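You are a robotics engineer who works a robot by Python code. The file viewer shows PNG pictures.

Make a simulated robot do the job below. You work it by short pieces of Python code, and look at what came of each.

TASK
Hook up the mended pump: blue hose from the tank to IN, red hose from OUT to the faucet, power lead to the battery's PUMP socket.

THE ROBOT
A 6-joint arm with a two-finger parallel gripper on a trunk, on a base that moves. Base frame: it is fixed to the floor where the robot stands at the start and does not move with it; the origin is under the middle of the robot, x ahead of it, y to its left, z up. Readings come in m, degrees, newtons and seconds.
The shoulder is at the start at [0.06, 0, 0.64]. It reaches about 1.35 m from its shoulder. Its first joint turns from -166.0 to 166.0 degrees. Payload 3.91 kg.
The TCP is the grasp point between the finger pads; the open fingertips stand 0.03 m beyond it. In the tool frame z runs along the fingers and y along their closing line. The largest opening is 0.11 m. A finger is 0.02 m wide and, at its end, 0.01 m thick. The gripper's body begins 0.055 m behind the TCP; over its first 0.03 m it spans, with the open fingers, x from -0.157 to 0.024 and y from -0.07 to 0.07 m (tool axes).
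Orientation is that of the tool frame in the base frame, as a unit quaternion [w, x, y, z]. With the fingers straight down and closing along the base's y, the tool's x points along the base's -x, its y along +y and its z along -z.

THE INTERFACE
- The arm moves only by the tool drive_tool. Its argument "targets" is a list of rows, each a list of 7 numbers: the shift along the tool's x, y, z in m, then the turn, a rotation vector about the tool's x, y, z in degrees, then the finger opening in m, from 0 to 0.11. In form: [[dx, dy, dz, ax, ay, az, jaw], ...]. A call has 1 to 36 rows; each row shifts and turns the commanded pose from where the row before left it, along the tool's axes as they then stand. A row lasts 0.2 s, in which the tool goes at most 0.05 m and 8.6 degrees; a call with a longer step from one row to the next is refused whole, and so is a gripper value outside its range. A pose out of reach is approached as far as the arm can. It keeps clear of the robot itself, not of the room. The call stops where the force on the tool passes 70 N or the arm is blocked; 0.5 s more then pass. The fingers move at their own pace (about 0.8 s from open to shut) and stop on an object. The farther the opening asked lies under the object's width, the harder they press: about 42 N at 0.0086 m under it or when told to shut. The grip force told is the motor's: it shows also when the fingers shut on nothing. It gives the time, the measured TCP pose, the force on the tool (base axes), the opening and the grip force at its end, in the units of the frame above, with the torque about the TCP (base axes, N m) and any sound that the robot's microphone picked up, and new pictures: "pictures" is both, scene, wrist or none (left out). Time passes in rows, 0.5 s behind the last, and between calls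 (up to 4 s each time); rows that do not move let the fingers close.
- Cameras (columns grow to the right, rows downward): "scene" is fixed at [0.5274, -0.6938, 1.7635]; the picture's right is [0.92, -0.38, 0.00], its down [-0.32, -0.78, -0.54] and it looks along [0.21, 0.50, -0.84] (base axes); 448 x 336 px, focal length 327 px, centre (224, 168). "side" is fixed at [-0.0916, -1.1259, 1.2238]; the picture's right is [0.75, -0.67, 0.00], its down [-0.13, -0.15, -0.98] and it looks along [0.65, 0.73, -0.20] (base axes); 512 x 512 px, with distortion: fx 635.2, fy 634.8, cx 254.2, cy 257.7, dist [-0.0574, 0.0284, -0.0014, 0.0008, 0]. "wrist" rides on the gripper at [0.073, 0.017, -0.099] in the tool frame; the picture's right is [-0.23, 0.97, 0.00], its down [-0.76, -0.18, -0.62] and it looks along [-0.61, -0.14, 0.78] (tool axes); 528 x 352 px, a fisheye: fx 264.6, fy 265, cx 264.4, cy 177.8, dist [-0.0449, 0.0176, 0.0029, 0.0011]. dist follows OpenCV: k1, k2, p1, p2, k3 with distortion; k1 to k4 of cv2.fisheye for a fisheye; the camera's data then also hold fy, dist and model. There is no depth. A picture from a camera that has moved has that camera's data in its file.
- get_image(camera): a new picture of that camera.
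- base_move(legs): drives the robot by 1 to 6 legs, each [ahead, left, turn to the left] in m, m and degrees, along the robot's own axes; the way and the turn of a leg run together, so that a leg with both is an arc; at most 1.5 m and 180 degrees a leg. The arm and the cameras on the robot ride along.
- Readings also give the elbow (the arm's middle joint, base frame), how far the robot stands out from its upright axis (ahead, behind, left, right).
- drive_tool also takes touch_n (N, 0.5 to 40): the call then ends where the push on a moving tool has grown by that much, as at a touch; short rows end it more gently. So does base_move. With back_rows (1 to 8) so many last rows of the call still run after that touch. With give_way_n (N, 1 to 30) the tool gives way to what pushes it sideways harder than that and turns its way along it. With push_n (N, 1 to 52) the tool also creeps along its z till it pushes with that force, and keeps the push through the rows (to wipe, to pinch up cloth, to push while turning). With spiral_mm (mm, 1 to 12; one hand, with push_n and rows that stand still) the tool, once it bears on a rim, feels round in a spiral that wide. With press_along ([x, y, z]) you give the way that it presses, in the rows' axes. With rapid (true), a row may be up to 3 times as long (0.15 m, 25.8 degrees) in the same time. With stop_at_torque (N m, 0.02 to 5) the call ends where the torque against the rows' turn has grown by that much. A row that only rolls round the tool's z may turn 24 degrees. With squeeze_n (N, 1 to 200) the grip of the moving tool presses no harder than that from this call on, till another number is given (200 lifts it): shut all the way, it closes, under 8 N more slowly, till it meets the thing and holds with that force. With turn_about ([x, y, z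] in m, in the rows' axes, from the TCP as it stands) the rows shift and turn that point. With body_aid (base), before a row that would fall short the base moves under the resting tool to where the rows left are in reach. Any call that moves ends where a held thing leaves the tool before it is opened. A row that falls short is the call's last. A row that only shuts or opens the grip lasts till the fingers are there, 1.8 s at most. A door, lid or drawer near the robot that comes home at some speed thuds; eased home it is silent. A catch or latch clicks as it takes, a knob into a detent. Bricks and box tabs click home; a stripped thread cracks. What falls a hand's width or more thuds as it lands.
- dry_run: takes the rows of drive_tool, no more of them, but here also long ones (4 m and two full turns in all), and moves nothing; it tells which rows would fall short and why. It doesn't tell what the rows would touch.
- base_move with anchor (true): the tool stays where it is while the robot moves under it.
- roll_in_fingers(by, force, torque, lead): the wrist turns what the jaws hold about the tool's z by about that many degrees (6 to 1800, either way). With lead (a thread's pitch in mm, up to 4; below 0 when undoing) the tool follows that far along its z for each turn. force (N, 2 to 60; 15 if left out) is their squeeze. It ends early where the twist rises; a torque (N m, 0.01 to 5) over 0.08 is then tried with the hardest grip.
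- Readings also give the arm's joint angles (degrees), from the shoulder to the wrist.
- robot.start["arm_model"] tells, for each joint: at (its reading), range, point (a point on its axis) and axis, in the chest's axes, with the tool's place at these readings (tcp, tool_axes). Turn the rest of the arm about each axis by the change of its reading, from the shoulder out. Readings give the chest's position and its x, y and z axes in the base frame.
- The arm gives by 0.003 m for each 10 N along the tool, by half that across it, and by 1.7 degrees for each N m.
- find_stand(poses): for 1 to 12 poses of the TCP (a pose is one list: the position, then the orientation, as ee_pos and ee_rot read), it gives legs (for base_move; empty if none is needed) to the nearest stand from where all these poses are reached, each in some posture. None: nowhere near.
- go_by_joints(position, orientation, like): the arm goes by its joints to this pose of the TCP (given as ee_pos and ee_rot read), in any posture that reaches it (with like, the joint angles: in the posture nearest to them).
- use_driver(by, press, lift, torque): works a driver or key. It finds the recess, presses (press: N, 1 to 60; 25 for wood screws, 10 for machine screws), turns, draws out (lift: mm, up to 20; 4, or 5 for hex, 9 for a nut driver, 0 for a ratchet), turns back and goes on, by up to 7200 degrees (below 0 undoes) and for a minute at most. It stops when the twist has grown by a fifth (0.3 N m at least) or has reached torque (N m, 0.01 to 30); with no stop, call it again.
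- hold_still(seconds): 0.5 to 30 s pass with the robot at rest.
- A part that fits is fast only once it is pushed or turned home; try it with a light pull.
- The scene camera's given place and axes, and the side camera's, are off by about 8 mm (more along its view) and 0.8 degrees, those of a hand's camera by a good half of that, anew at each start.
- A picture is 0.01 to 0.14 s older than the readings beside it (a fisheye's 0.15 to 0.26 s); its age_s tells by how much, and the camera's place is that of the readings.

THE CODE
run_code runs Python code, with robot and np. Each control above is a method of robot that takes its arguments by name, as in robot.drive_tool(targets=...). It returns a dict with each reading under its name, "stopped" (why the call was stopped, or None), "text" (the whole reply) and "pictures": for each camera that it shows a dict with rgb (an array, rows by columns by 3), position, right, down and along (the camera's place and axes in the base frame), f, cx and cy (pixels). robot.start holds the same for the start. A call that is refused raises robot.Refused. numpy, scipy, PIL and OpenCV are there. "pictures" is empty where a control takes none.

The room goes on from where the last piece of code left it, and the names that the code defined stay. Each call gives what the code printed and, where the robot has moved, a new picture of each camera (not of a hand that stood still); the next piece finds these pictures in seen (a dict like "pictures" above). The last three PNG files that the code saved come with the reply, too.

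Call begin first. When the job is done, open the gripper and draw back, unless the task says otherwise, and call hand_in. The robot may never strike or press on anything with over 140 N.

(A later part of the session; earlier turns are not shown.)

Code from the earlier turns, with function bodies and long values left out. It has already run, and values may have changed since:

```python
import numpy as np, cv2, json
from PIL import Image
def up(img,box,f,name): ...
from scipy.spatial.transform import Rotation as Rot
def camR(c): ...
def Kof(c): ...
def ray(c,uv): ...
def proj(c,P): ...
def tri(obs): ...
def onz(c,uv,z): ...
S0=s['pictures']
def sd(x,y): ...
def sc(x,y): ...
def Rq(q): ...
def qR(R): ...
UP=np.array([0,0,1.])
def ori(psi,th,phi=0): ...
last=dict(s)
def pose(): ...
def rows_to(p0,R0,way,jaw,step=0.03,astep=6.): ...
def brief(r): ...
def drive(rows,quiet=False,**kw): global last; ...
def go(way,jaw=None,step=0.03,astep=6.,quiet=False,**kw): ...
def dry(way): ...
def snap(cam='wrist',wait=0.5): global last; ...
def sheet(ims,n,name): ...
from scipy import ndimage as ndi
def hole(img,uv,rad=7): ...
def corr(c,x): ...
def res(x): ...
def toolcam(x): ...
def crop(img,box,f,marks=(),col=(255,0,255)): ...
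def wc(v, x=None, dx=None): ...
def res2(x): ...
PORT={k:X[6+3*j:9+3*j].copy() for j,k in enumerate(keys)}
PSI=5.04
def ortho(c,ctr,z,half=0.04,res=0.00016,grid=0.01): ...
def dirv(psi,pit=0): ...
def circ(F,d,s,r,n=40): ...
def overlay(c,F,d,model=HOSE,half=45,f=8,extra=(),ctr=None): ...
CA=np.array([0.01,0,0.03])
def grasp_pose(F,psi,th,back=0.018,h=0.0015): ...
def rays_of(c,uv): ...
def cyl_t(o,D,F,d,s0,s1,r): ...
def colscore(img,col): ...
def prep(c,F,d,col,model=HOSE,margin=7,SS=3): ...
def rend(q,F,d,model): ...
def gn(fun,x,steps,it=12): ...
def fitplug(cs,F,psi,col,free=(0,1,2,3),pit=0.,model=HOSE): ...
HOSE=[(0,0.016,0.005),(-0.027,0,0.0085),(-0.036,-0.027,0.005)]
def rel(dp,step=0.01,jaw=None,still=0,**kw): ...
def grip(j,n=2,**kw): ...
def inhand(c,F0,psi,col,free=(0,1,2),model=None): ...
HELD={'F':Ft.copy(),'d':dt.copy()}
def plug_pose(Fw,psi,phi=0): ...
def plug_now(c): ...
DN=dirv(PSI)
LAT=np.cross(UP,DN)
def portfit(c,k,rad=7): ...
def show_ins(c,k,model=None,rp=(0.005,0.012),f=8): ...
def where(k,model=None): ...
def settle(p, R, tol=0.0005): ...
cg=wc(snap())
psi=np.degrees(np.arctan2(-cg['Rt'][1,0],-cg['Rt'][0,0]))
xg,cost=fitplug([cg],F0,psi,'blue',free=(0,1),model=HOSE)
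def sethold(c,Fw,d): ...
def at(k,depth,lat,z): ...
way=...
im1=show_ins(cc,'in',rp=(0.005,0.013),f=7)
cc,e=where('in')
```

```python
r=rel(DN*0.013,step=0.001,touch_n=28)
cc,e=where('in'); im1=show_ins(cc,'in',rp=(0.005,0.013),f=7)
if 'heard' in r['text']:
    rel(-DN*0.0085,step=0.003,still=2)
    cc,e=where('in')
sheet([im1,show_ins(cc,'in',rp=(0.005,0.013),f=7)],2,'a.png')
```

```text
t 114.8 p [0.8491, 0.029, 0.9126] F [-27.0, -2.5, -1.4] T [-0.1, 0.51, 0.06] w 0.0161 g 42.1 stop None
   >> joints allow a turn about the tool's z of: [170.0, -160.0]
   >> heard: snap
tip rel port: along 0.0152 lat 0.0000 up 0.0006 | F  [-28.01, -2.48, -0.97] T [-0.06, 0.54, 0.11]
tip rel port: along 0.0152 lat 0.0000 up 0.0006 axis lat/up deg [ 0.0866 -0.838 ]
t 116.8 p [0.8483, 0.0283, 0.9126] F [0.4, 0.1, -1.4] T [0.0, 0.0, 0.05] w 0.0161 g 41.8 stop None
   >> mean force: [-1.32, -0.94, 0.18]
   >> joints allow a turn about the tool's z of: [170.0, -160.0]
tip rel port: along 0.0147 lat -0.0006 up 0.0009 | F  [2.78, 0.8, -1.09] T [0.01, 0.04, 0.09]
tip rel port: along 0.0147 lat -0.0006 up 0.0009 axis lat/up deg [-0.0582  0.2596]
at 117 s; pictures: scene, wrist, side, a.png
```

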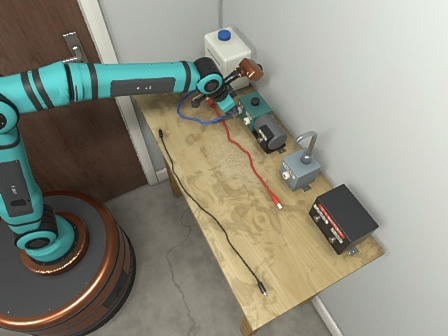

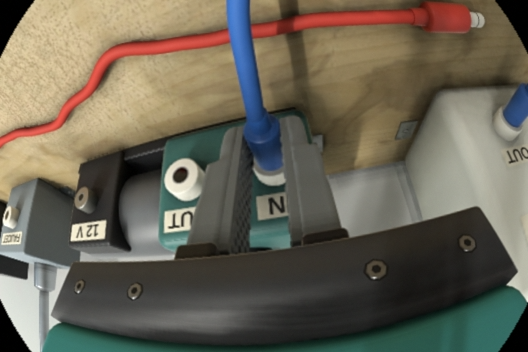

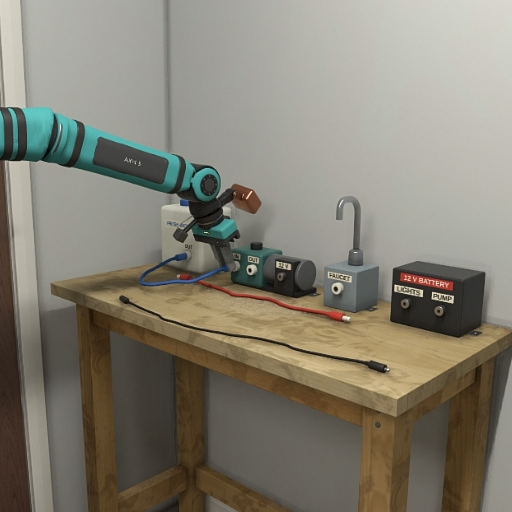

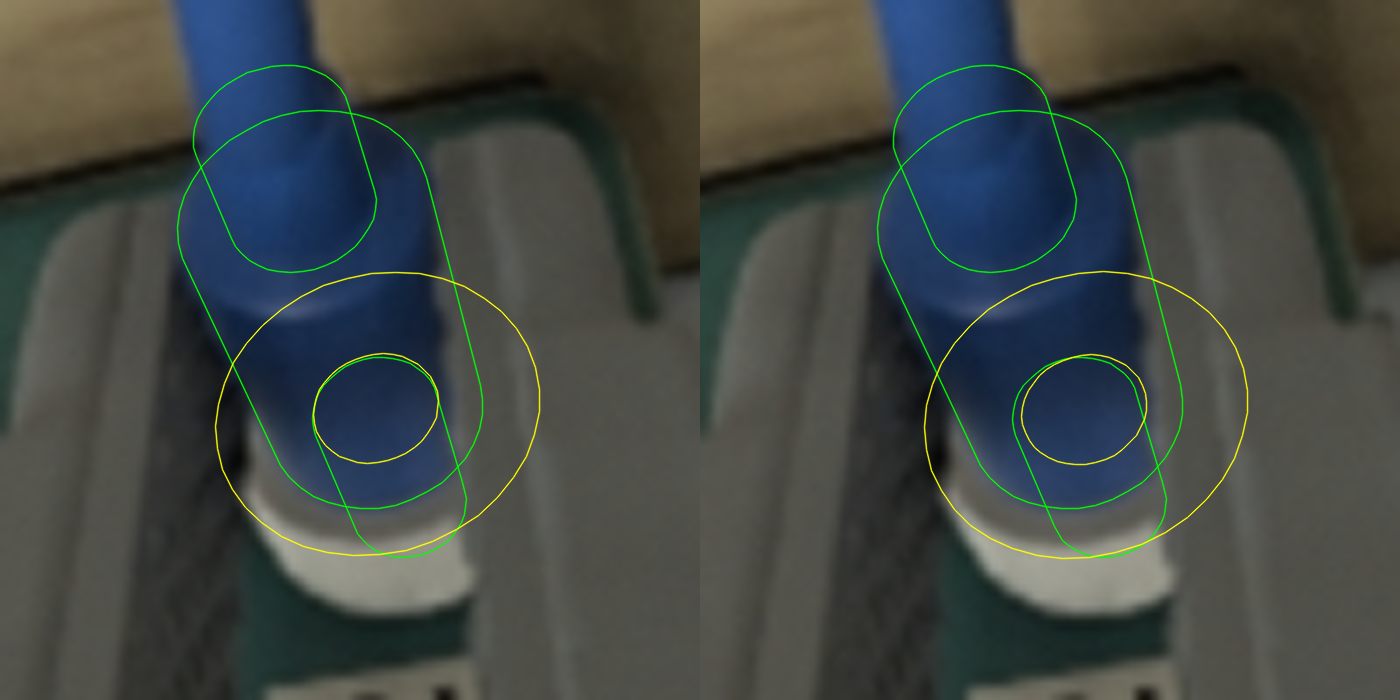

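```python
rel(-DN*0.0013,still=2,quiet=True); cc,e=where('in')
rel(DN*0.002,quiet=True)
grip(0.036,3,quiet=True)
p,R=pose()
go([(p-DN*0.01+UP*0.03,R),(p-DN*0.05+UP*0.07,R),((0.66,0.04,0.99),ori(50,5)),((0.61,0.07,0.95),ori(90,0))],step=0.03,astep=7,jaw=0.036,quiet=True)
grip(0.07,2,quiet=True)
c1=wc(snap()); print(last['joint angles'])
Image.fromarray(ortho(c1,(0.605,0.06),0.846,half=0.05,res=0.00012,grid=0.01)).save('a.png')
```

```text
tip rel port: along 0.0144 lat -0.0003 up 0.0008 | F  [5.83, 0.5, -1.02] T [-0.02, -0.09, 0.05]
[-7.3, -3.8, 0.0, 106.7, -0.2, 76.8, -82.5]
at 125 s; pictures: scene, wrist, side, a.png
```

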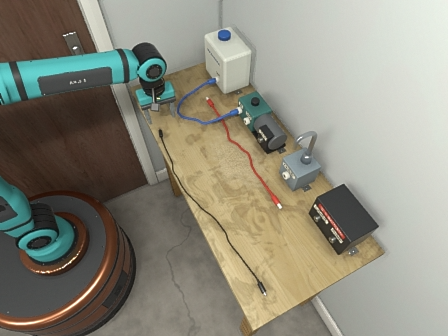

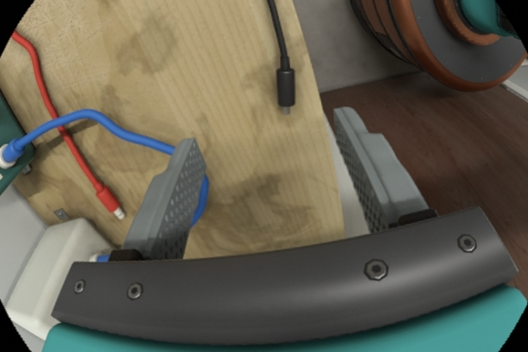

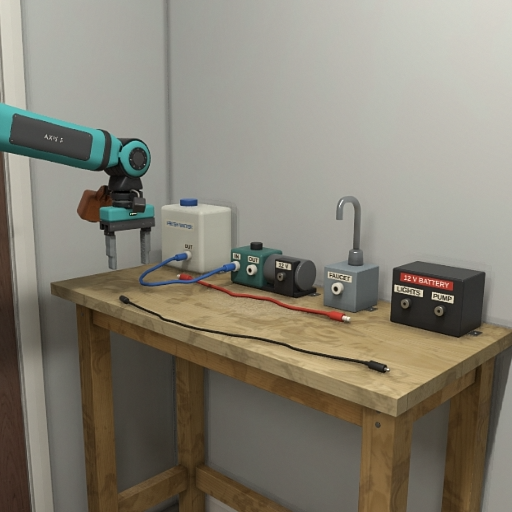

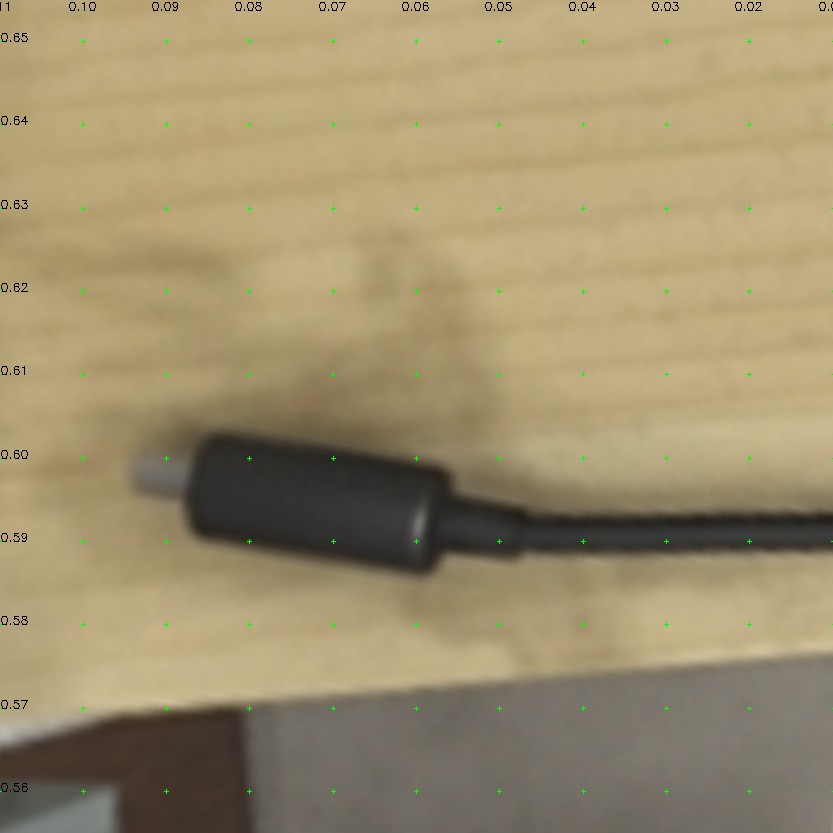

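```python
cblk1=c1
go([((0.62,0.0,1.02),ori(60,0)),((0.72,-0.2,1.03),ori(PSI,-15))],step=0.035,astep=7,jaw=0.11,quiet=True)
c2=wc(snap())
def tablemap(c,z=0.843,x=(0.54,0.96),y=(-0.66,0.36),res=0.00065,grid=0.05):
    xs=np.arange(x[1],x[0],-res); ys=np.arange(y[1],y[0],-res); xx,yy=np.meshgrid(xs,ys,indexing='ij')
    uv=proj(c,np.stack([xx.ravel(),yy.ravel(),np.full(xx.size,z)],1)).astype(np.float32).reshape(*xx.shape,2)
    im=cv2.remap(c['rgb'],uv[...,0],uv[...,1],cv2.INTER_CUBIC)
    for gx in np.arange(np.ceil(x[0]/grid),x[1]/grid)*grid:
        r=int(round((x[1]-gx)/res)); cv2.putText(im,f'{gx:.2f}',(0,r),0,.45,(255,255,0),1)
        for gy in np.arange(np.ceil(y[0]/grid),y[1]/grid)*grid:
            q=int(round((y[1]-gy)/res)); cv2.drawMarker(im,(q,r),(0,255,0),cv2.MARKER_CROSS,7,1); cv2.putText(im,f'{gy:.2f}',(q-18,12),0,.45,(255,255,0),1)
    return im
Image.fromarray(tablemap(c2)).save('a.png')
```

```text
at 130 s; pictures: scene, wrist, side, a.png
```

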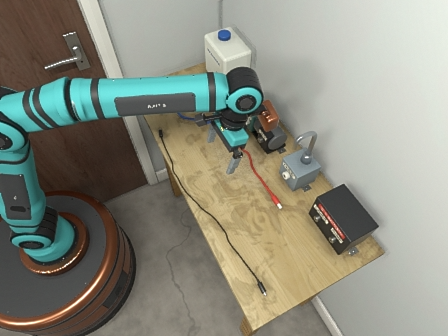

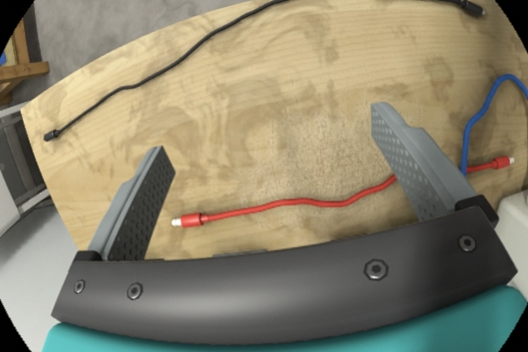

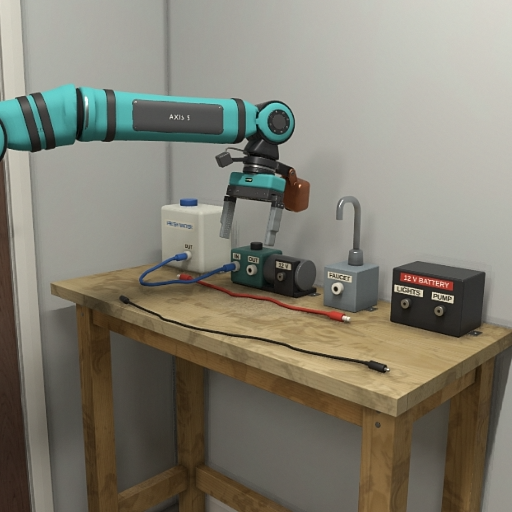

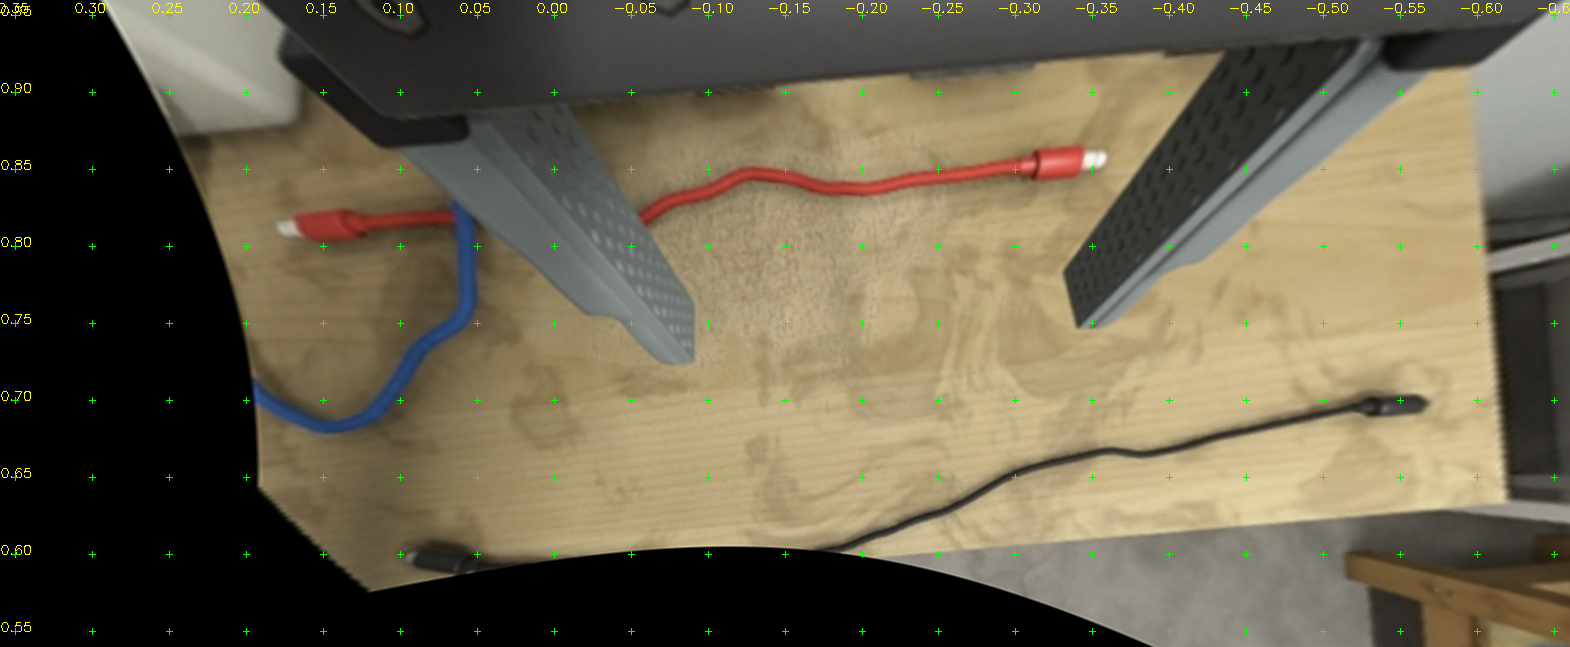

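```python
G=np.array([0.618,-0.225,0.8423])
R=ori(110,0)
go([((0.66,-0.22,1.0),ori(60,0)),(G+UP*0.07,R)],step=0.03,astep=7,jaw=0.04,quiet=True)
c3=wc(snap())
Image.fromarray(ortho(c3,G[:2],0.8423,half=0.06,res=0.00015,grid=0.01)).save('a.png')
```

```text
at 134 s; pictures: scene, wrist, side, a.png
```

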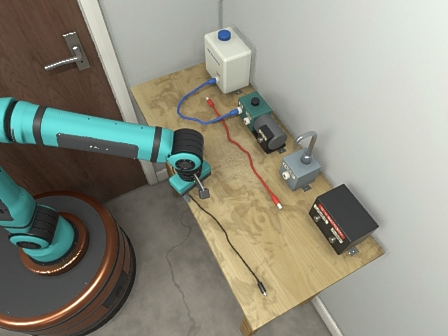

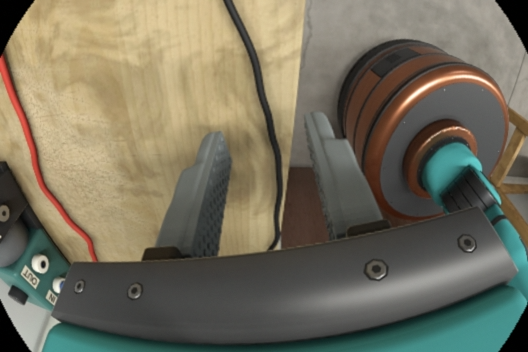

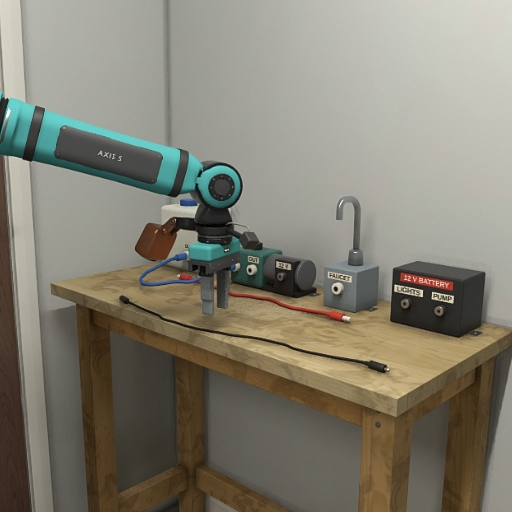

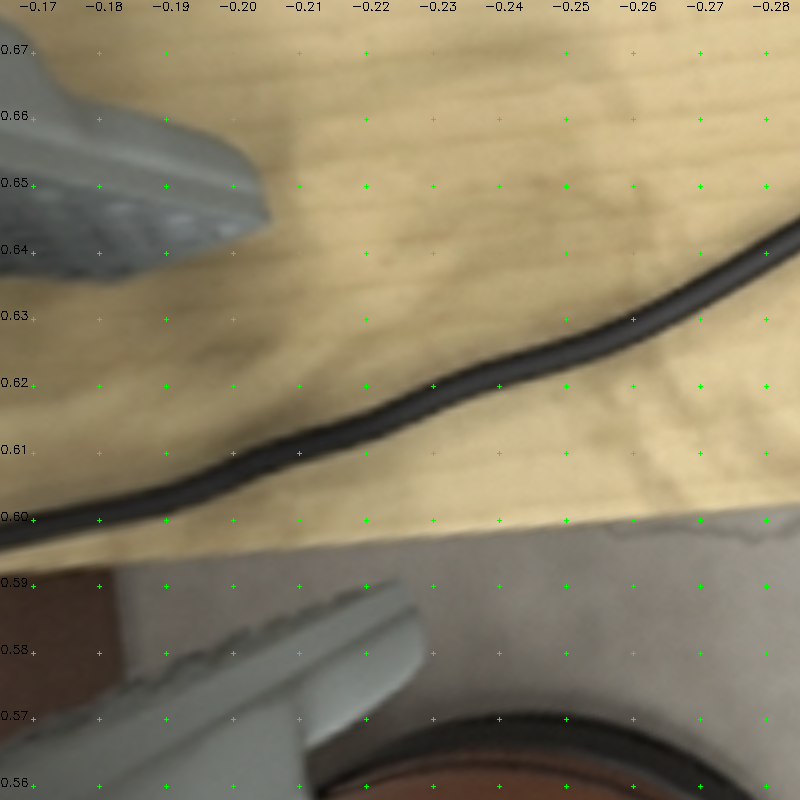

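```python
G=np.array([0.617,-0.225,0.84])
go([(G+UP*0.035,R)],jaw=0.026,step=0.012,quiet=True)
r=rel(-UP*0.008,step=0.0008,touch_n=3)
rel(UP*0.0006,quiet=True)
grip(0.012,1,quiet=True); grip(0.0,3)
if last['width']>0.002:
    p,R=pose()
    go([(p+UP*0.004+DN*0.01,R),(p+UP*0.004+DN*0.125,ori(100,0))],step=0.01)
```

```text
t 137.9 p [0.617, -0.2231, 0.8702] F [-0.2, -0.3, 2.1] T [0.02, -0.01, 0.03] w 0.026 g 0.0 stop stopped in row 9: the force on the tool changed by as much as was asked; the commanded pose now lies on the row's line, as far along as the tool got
   >> joints allow a turn about the tool's z of: [300.0, -40.0]
   >> stopped in row 9: the force on the tool changed by as much as was asked; the commanded pose now lies on the row's line, as far along as the tool got
t 140.0 p [0.6168, -0.2245, 0.8708] F [0.7, 0.4, 0.5] T [-0.02, -0.03, 0.02] w 0.0036 g 42.3 stop None
   >> mean force: [0.34, -0.09, 0.7]
   >> joints allow a turn about the tool's z of: [300.0, -40.0]
t 143.4 p [0.7409, -0.2114, 0.8742] F [0.1, 0.1, 0.0] T [0.04, -0.02, 0.01] w 0.0036 g 41.2 stop None
   >> joints allow a turn about the tool's z of: [290.0, -50.0]
at 143 s; pictures: scene, wrist, side
```

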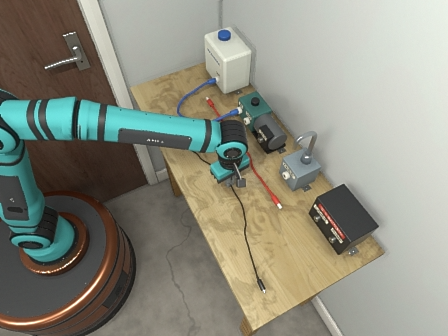

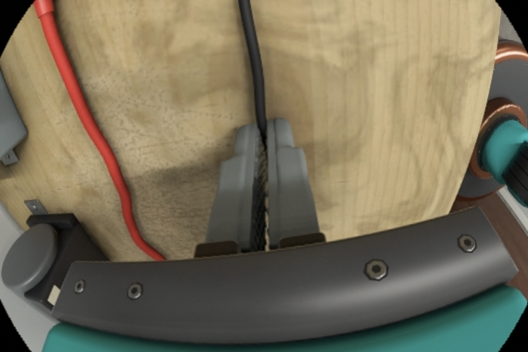

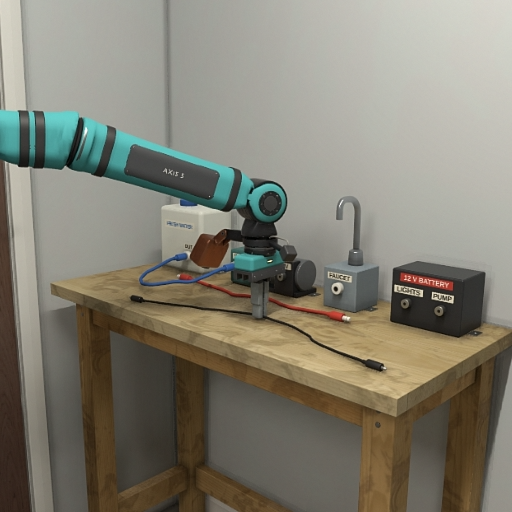

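```python
rel(-UP*0.0032,step=0.002,quiet=True)
grip(0.03,3,quiet=True)
p,R=pose()
R2=ori(95,5)
go([(p+UP*0.06,R),((0.79,-0.04,0.935),R2)],jaw=0.03,step=0.025,quiet=True)
grip(0.05,1,quiet=True)
c3=wc(snap())
Image.fromarray(ortho(c3,(0.81,-0.03),0.844,half=0.08,res=0.0002,grid=0.02)).save('a.png')
```

```text
at 150 s; pictures: scene, wrist, side, a.png
```

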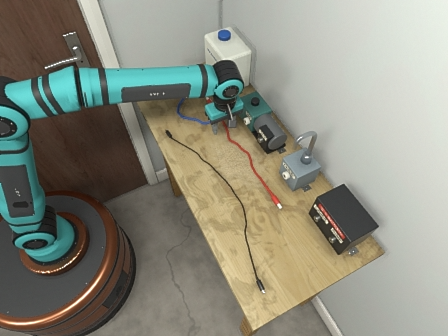

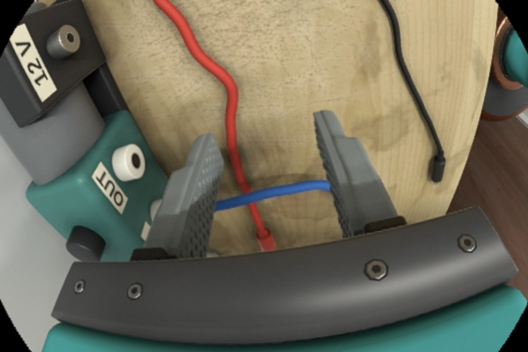

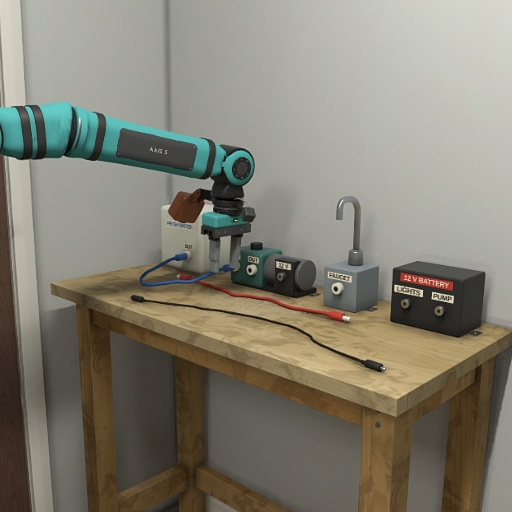

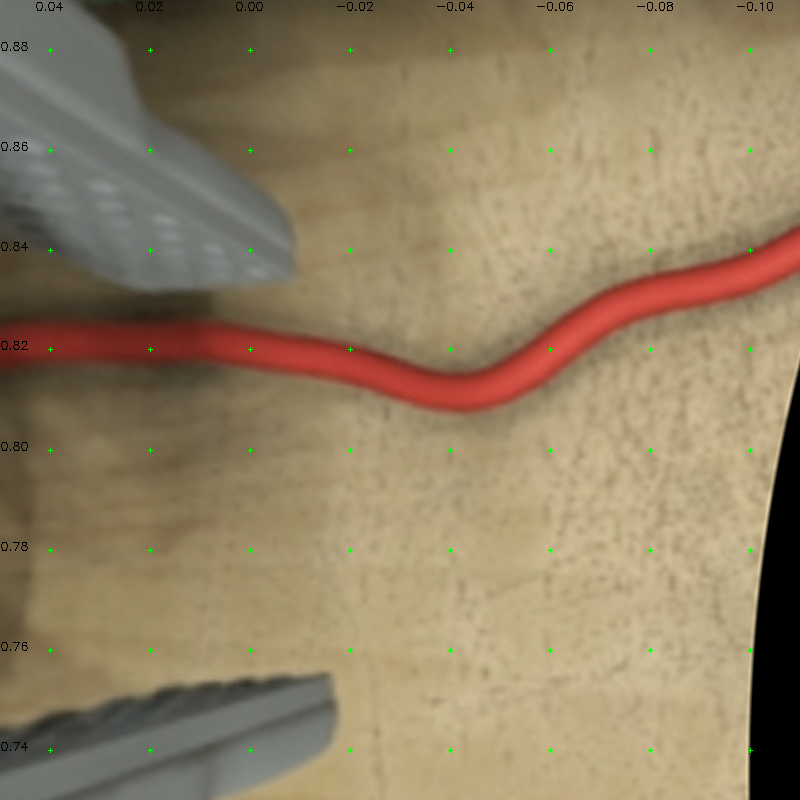

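```python
G=np.array([0.8155,-0.024,0.844])
p,R=grasp_pose(G,77,15,back=0.006,h=0.004)
go([(p+UP*0.035,R),(p,R)],jaw=0.028,step=0.012,quiet=True,touch_n=6)
r=rel(-UP*0.007,step=0.0008,touch_n=3)
rel(UP*0.0006,quiet=True)
grip(0.0,5,squeeze_n=18)
if 0.004<last['width']<0.012:
    p,R=pose()
    go([(p+UP*0.002-LAT*0.01,R),(p+UP*0.002-LAT*0.11-DN*0.012,R),(p+UP*0.002-LAT*0.19-DN*0.032,R)],step=0.01,touch_n=8)
```

```text
t 155.5 p [0.8137, -0.0278, 0.8721] F [0.2, 0.0, 1.9] T [-0.03, 0.08, 0.04] w 0.0278 g 0.0 stop stopped in row 7: the force on the tool changed by as much as was asked; the commanded pose now lies on the row's line, as far along as the tool got
   >> joints allow a turn about the tool's z of: [260.0, -80.0]
   >> stopped in row 7: the force on the tool changed by as much as was asked; the commanded pose now lies on the row's line, as far along as the tool got
t 158.3 p [0.8144, -0.0274, 0.8728] F [-1.4, 0.2, 0.2] T [-0.03, 0.03, 0.02] w 0.0075 g 29.6 stop None
   >> mean force: [-0.09, 0.01, 0.47]
   >> joints allow a turn about the tool's z of: [260.0, -80.0]
t 167.2 p [0.8001, -0.2179, 0.8739] F [-1.1, -0.5, 0.3] T [-0.02, 0.03, 0.0] w 0.0075 g 28.9 stop None
   >> joints allow a turn about the tool's z of: [270.0, -70.0]
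at 167 s; pictures: scene, wrist, side
```

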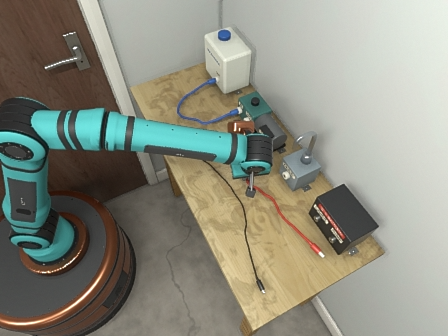

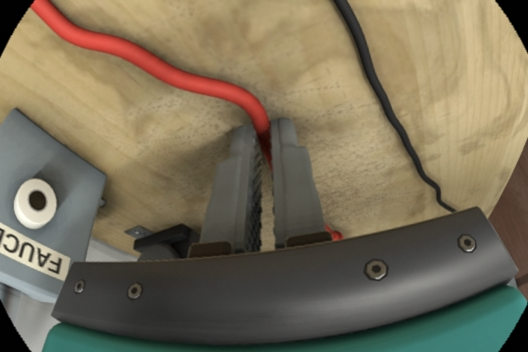

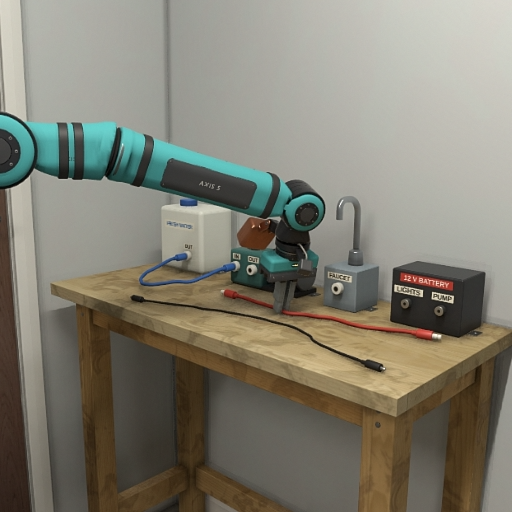

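```python
rel(-UP*0.0015,quiet=True)
grip(0.04,3,quiet=True,squeeze_n=200)
p,R=pose()
go([(p+UP*0.06,R),((0.785,-0.06,0.935),ori(95,0))],jaw=0.04,step=0.025,quiet=True)
grip(0.06,1,quiet=True)
c1=wc(snap())
def blob(c,col,near,z=0.8485,rad=0.03):
    # centre of the widest coloured patch near a point: the plug's body
    sc_=colscore(c['rgb'],col)>0.5; D=ndi.distance_transform_edt(sc_); u=proj(c,near)[0]
    yy,xx=np.mgrid[:352,:528]; D=D*(np.hypot(xx-u[0],yy-u[1])<rad/np.linalg.norm(near-c['position'])*265)
    m=D>0.8*D.max(); return onz(c,(xx[m].mean(),yy[m].mean()),z)
ctr=blob(c1,'red',np.array([0.795,-0.05,0.8485]),rad=0.05); print(ctr)
xr,cost=fitplug([c1],ctr+dirv(95)*0.013,95,'red',free=(0,1,3),model=HOSE); print(xr,cost)
F=xr[:3]; psi=xr[3]
p,R=grasp_pose(F,psi,25,back=0.021,h=0.035)
go([(p-dirv(psi)*0.005,R)],jaw=0.04,step=0.02,quiet=True)
c2=wc(snap())
xr,cost=fitplug([c1,c2],F,psi,'red',free=(0,1,3),model=HOSE); print(xr,cost)
sheet([overlay(k,xr[:3],dirv(*xr[3:5]),HOSE,half=50,f=7) for k in (c1,c2)],2,'a.png')
```

```text
[ 0.7922 -0.0509  0.8485]
[ 0.7905 -0.0362  0.8485 96.6328  0.      0.0085 -0.027 ] 3.905392765004753
[ 0.7905 -0.0363  0.8485 96.8454  0.      0.0085 -0.027 ] 20.479249607097422
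at 175 s; pictures: scene, wrist, side, a.png
```

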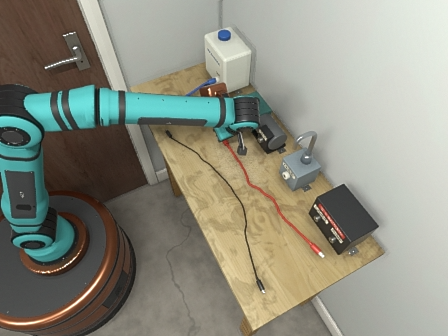

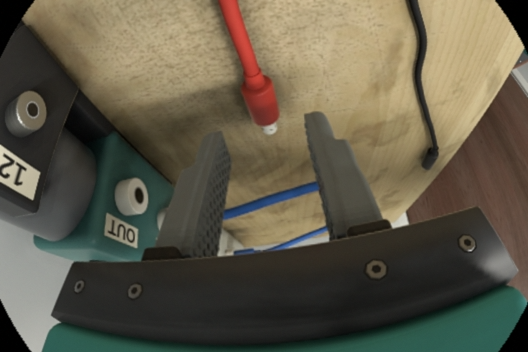

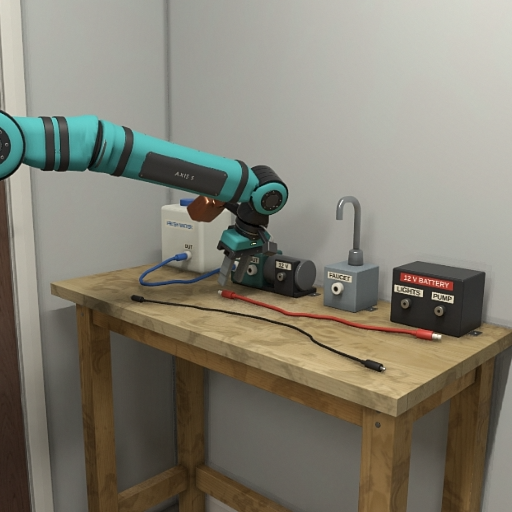

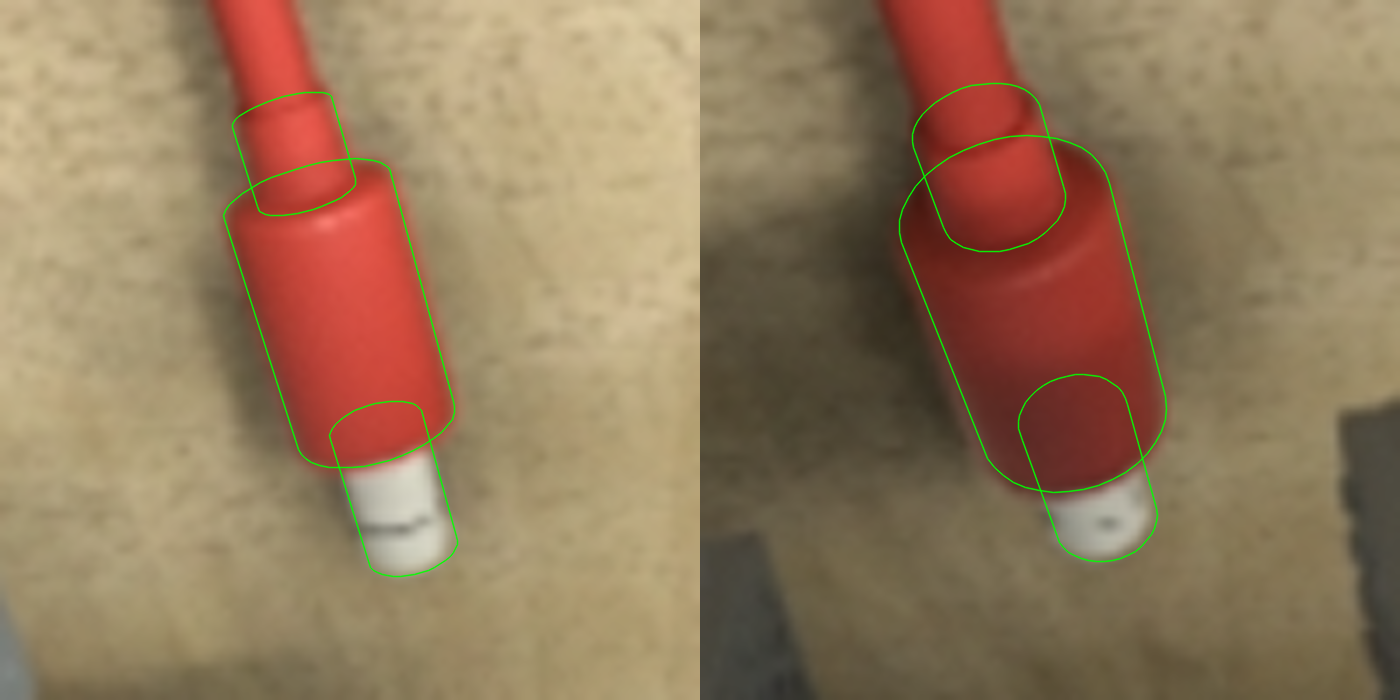

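```python
def pick(F,psi,th,back,col,jaw=0.036,model=None):
    model=model or HOSE
    p,R=grasp_pose(F,psi,th,back=back,h=0.005)
    go([(p,R)],jaw=jaw,step=0.012,quiet=True)
    c=wc(snap()); e=p-c['pt']; e[2]=0; rv=np.degrees(Rot.from_matrix(c['Rt'].T@R).as_rotvec())
    drive([list(map(float,c['Rt'].T@e))+list(map(float,rv))+[jaw]],quiet=True)
    r=rel(-UP*0.008,step=0.0008,touch_n=2.5,quiet=True)
    rel(UP*0.001,quiet=True)
    co=wc(snap()); A=co['pt']+co['Rt']@CA
    xo,cost=fitplug([co],F,psi,col,free=(0,1,3),model=model); print('open: corner',A,'plug',xo[:4],cost,'ahead',(xo[:3]-A)@dirv(psi))
    grip(2*model[1][2]+0.007,1,quiet=True); grip(0.0,3,quiet=True)
    cg=wc(snap()); print('width',last['width'],'grip',last['gripper_force'])
    ps=np.degrees(np.arctan2(-cg['Rt'][1,0],-cg['Rt'][0,0]))
    xg,cost=fitplug([cg],xo[:3],ps,col,free=(0,1),model=model); print('shut',xg[:4],cost)
    sethold(cg,xg[:3],dirv(ps))
    return cg
cg=pick(F,psi,25,0.0215,'red')
im0=overlay(cg,*plug_now(cg),HOSE,half=50,f=7)
if 0.015<last['width']<0.018:
    go([plug_pose((0.792,-0.036,0.87),95),plug_pose((0.815,-0.03,0.888),55)],step=0.012,astep=4)
    cc=wc(snap(wait=2))
    sheet([im0,overlay(cc,*plug_now(cc),HOSE,half=50,f=7)],2,'a.png')
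```

```text
t 179.1 p [0.7929, -0.0615, 0.8715] F [0.2, 0.1, 1.2] T [0.02, 0.03, -0.01] w 0.0361 g 0.0 stop stopped in row 9: the force on the tool changed by as much as was asked; the commanded pose now lies on the row's line, as far along as the tool got
   >> joints allow a turn about the tool's z of: [280.0, -50.0]
   >> stopped in row 9: the force on the tool changed by as much as was asked; the commanded pose now lies on the row's line, as far along as the tool got
open: corner [ 0.7927 -0.0575  0.8409] plug [ 0.7907 -0.0366  0.8485 96.4659] 50.33921938681861 ahead 0.020980724134844246
width 0.0162 grip 42.5
shut [ 0.7902 -0.0365  0.8485 97.1077] 95.27611990657371
in hand [-0.0125 -0.0002  0.0322] [-0.908   0.0004  0.4189]
t 185.1 p [0.8025, -0.0509, 0.9124] F [1.2, -0.1, 0.3] T [0.03, -0.07, 0.03] w 0.0162 g 41.5 stop None
   >> joints allow a turn about the tool's z of: [240.0, -90.0]
at 187 s; pictures: scene, wrist, side, a.png
```

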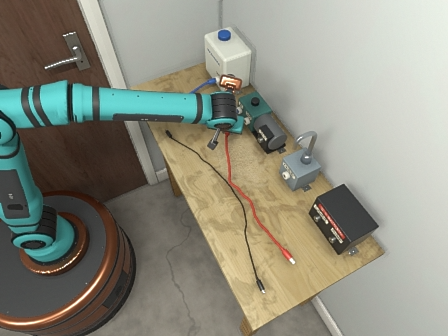

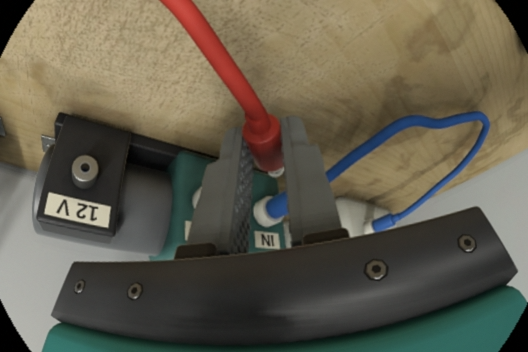

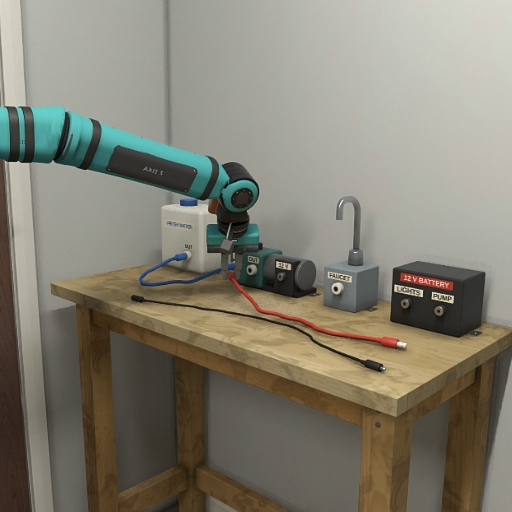

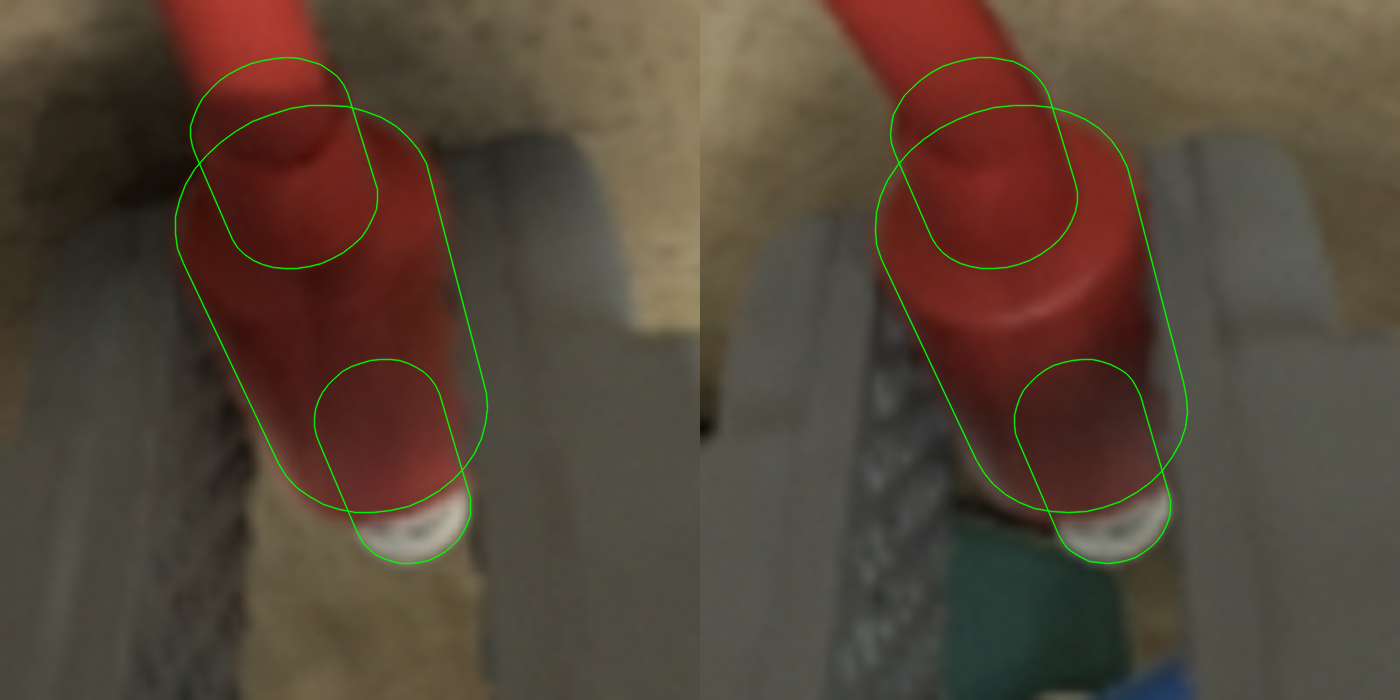

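```python
def scn(): return robot.get_image(camera='scene')['pictures']['scene']
go([plug_pose(PORT['out']-DN*0.03,25)],step=0.008,astep=3,quiet=True)
a=scn(); last=robot.hold_still(seconds=3); b=scn()
sheet([crop(k['rgb'],(150,110,340,320),4) for k in (a,b)],2,'a.png')
```

```text
at 194 s; pictures: scene, wrist, side, a.png
```

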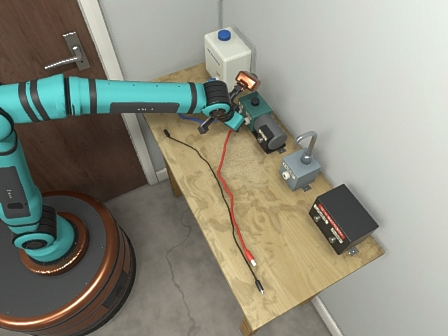

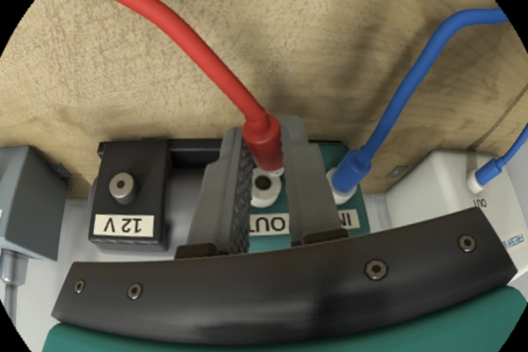

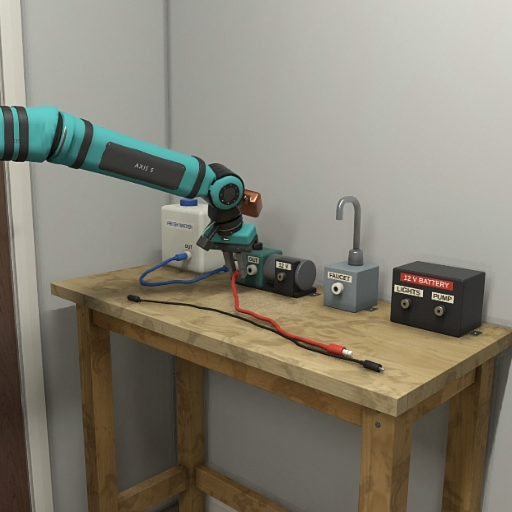

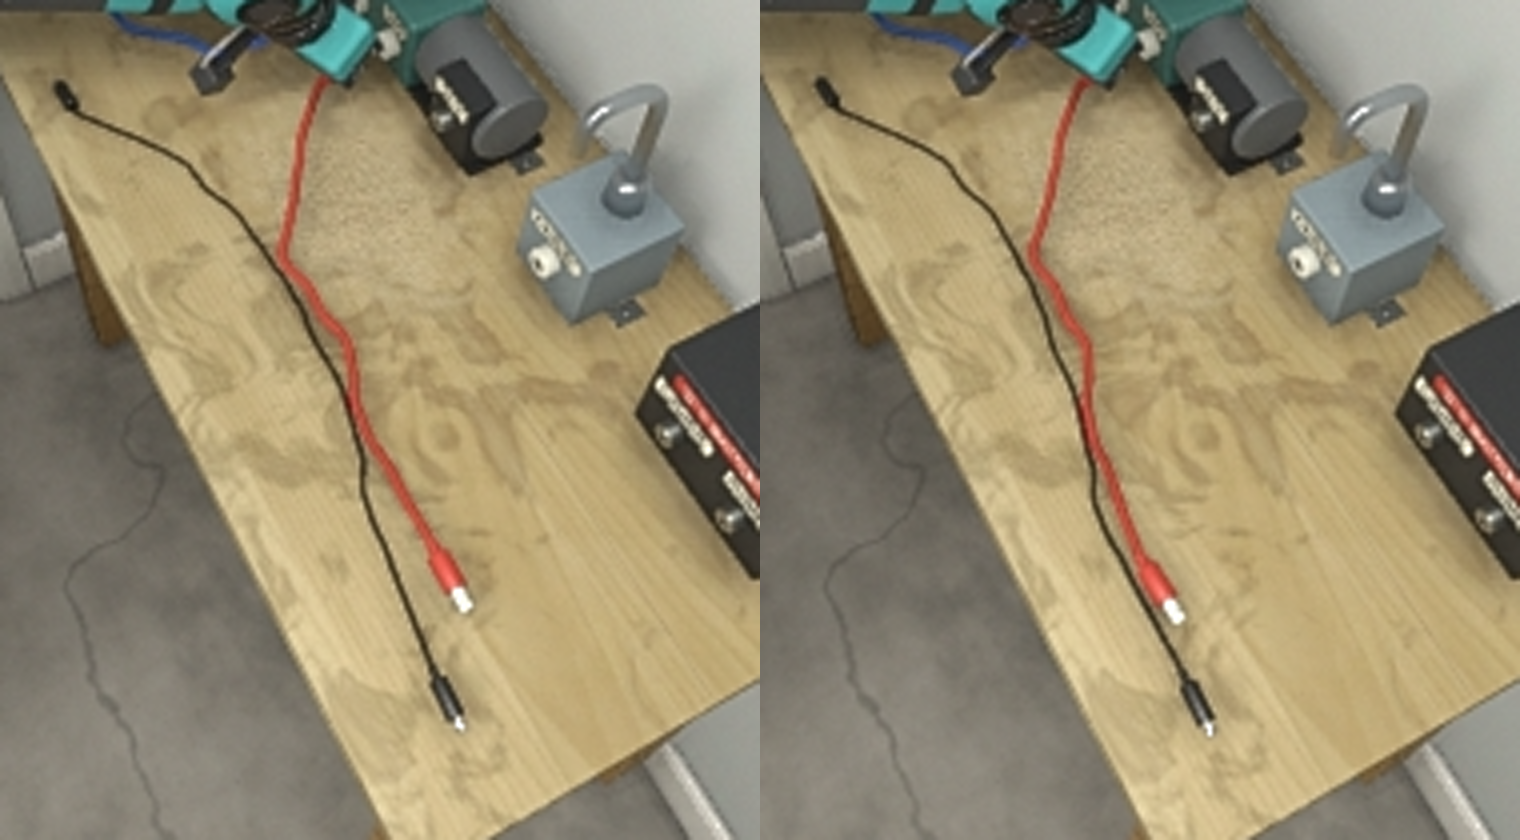

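```python
S=S0['scene']
E0,E1=onz(S,(131.2,88.5),0.84),onz(S,(252.5,331),0.84); ed=(E1-E0)/np.linalg.norm(E1-E0); en=np.cross(UP,ed); print(E0,E1,en)
yy,xx=np.mgrid[:336,:448]
Dd=np.stack([(xx-S['cx'])/S['f'],(yy-S['cy'])/S['f'],np.ones_like(xx)],-1)@camR(S).T
PW=S['position']+Dd*((0.843-S['position'][2])/Dd[...,2])[...,None]
MARG=(PW-E0)@en
ROI=(MARG>0.006)&(MARG<0.2)&(PW[...,1]<-0.17)&(PW[...,1]>-0.595)
def margins():
    im=scn()['rgb']; red=(colscore(im,'red')>0.8)&ROI; blk=(im.max(2)<85)&ROI&~ndi.binary_dilation(red)
    f=lambda m:round(float(np.sort(MARG[m])[min(3,m.sum()-1)]),4) if m.any() else None
    return f(red),f(blk)
def watch(tmax=12,lim=0.028):
    global last
    hist=[]
    for i in range(int(tmax)):
        last=robot.hold_still(seconds=1.0); m=margins(); hist.append(m)
        if m[1]<lim: break
        if len(hist)>3 and abs(hist[-4][0]-m[0])<0.002 and abs(hist[-4][1]-m[1])<0.002: break
    print(hist); return hist[-1]
m=watch()
for ps in (18,12):
    if m[1]<0.045: break
    go([plug_pose(PORT['out']-DN*0.023-LAT*0.016*np.sin(np.radians(ps-PSI)),ps)],step=0.008,astep=2,quiet=True)
    print(ps); m=watch()
```

```text
[0.5565 0.3398 0.84  ] [ 0.6321 -0.6307  0.84  ] [ 0.997   0.0776 -0.    ]
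[(0.0785, 0.0585), (0.0783, 0.058), (0.0783, 0.058), (0.0783, 0.0567)]
18
[(0.0725, 0.0543), (0.0725, 0.053), (0.0723, 0.053), (0.0709, 0.053)]
12
[(0.06, 0.0513), (0.0588, 0.0505), (0.0576, 0.0502), (0.0576, 0.0492), (0.0576, 0.0492)]
at 216 s; pictures: scene, wrist, side
```

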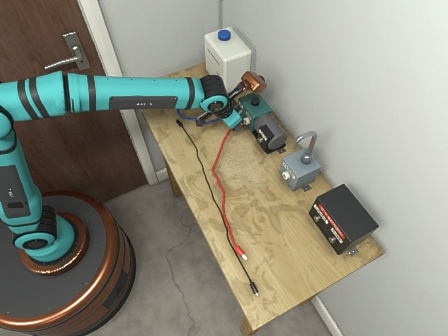

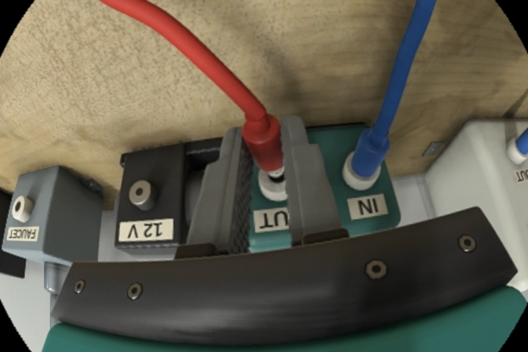

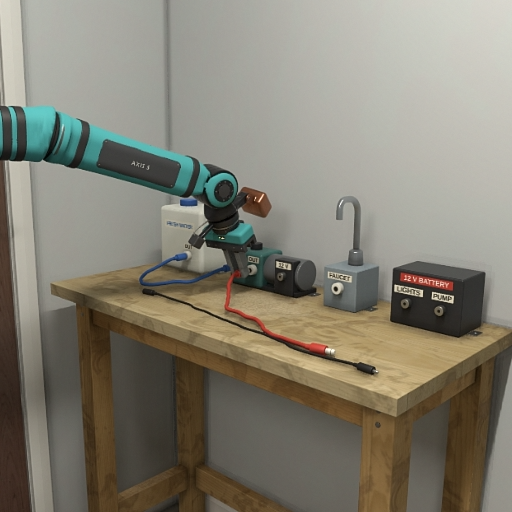

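```python
go([plug_pose(PORT['out']-DN*0.021,PSI)],step=0.008,astep=2,quiet=True)
m=watch(8)
cc,e=where('out')
Image.fromarray(show_ins(cc,'out',rp=(0.005,0.013),f=8)).save('a.png')
```

```text
[(0.053, 0.0452), (0.053, 0.0444), (0.0528, 0.0444), (0.053, 0.0433)]
tip rel port: along -0.0058 lat 0.0011 up -0.0014 | F  [-0.22, -0.02, -0.45] T [0.01, -0.03, 0.03]
tip rel port: along -0.0058 lat 0.0011 up -0.0014 axis lat/up deg [-0.0073 -0.0293]
at 226 s; pictures: scene, wrist, side, a.png
```

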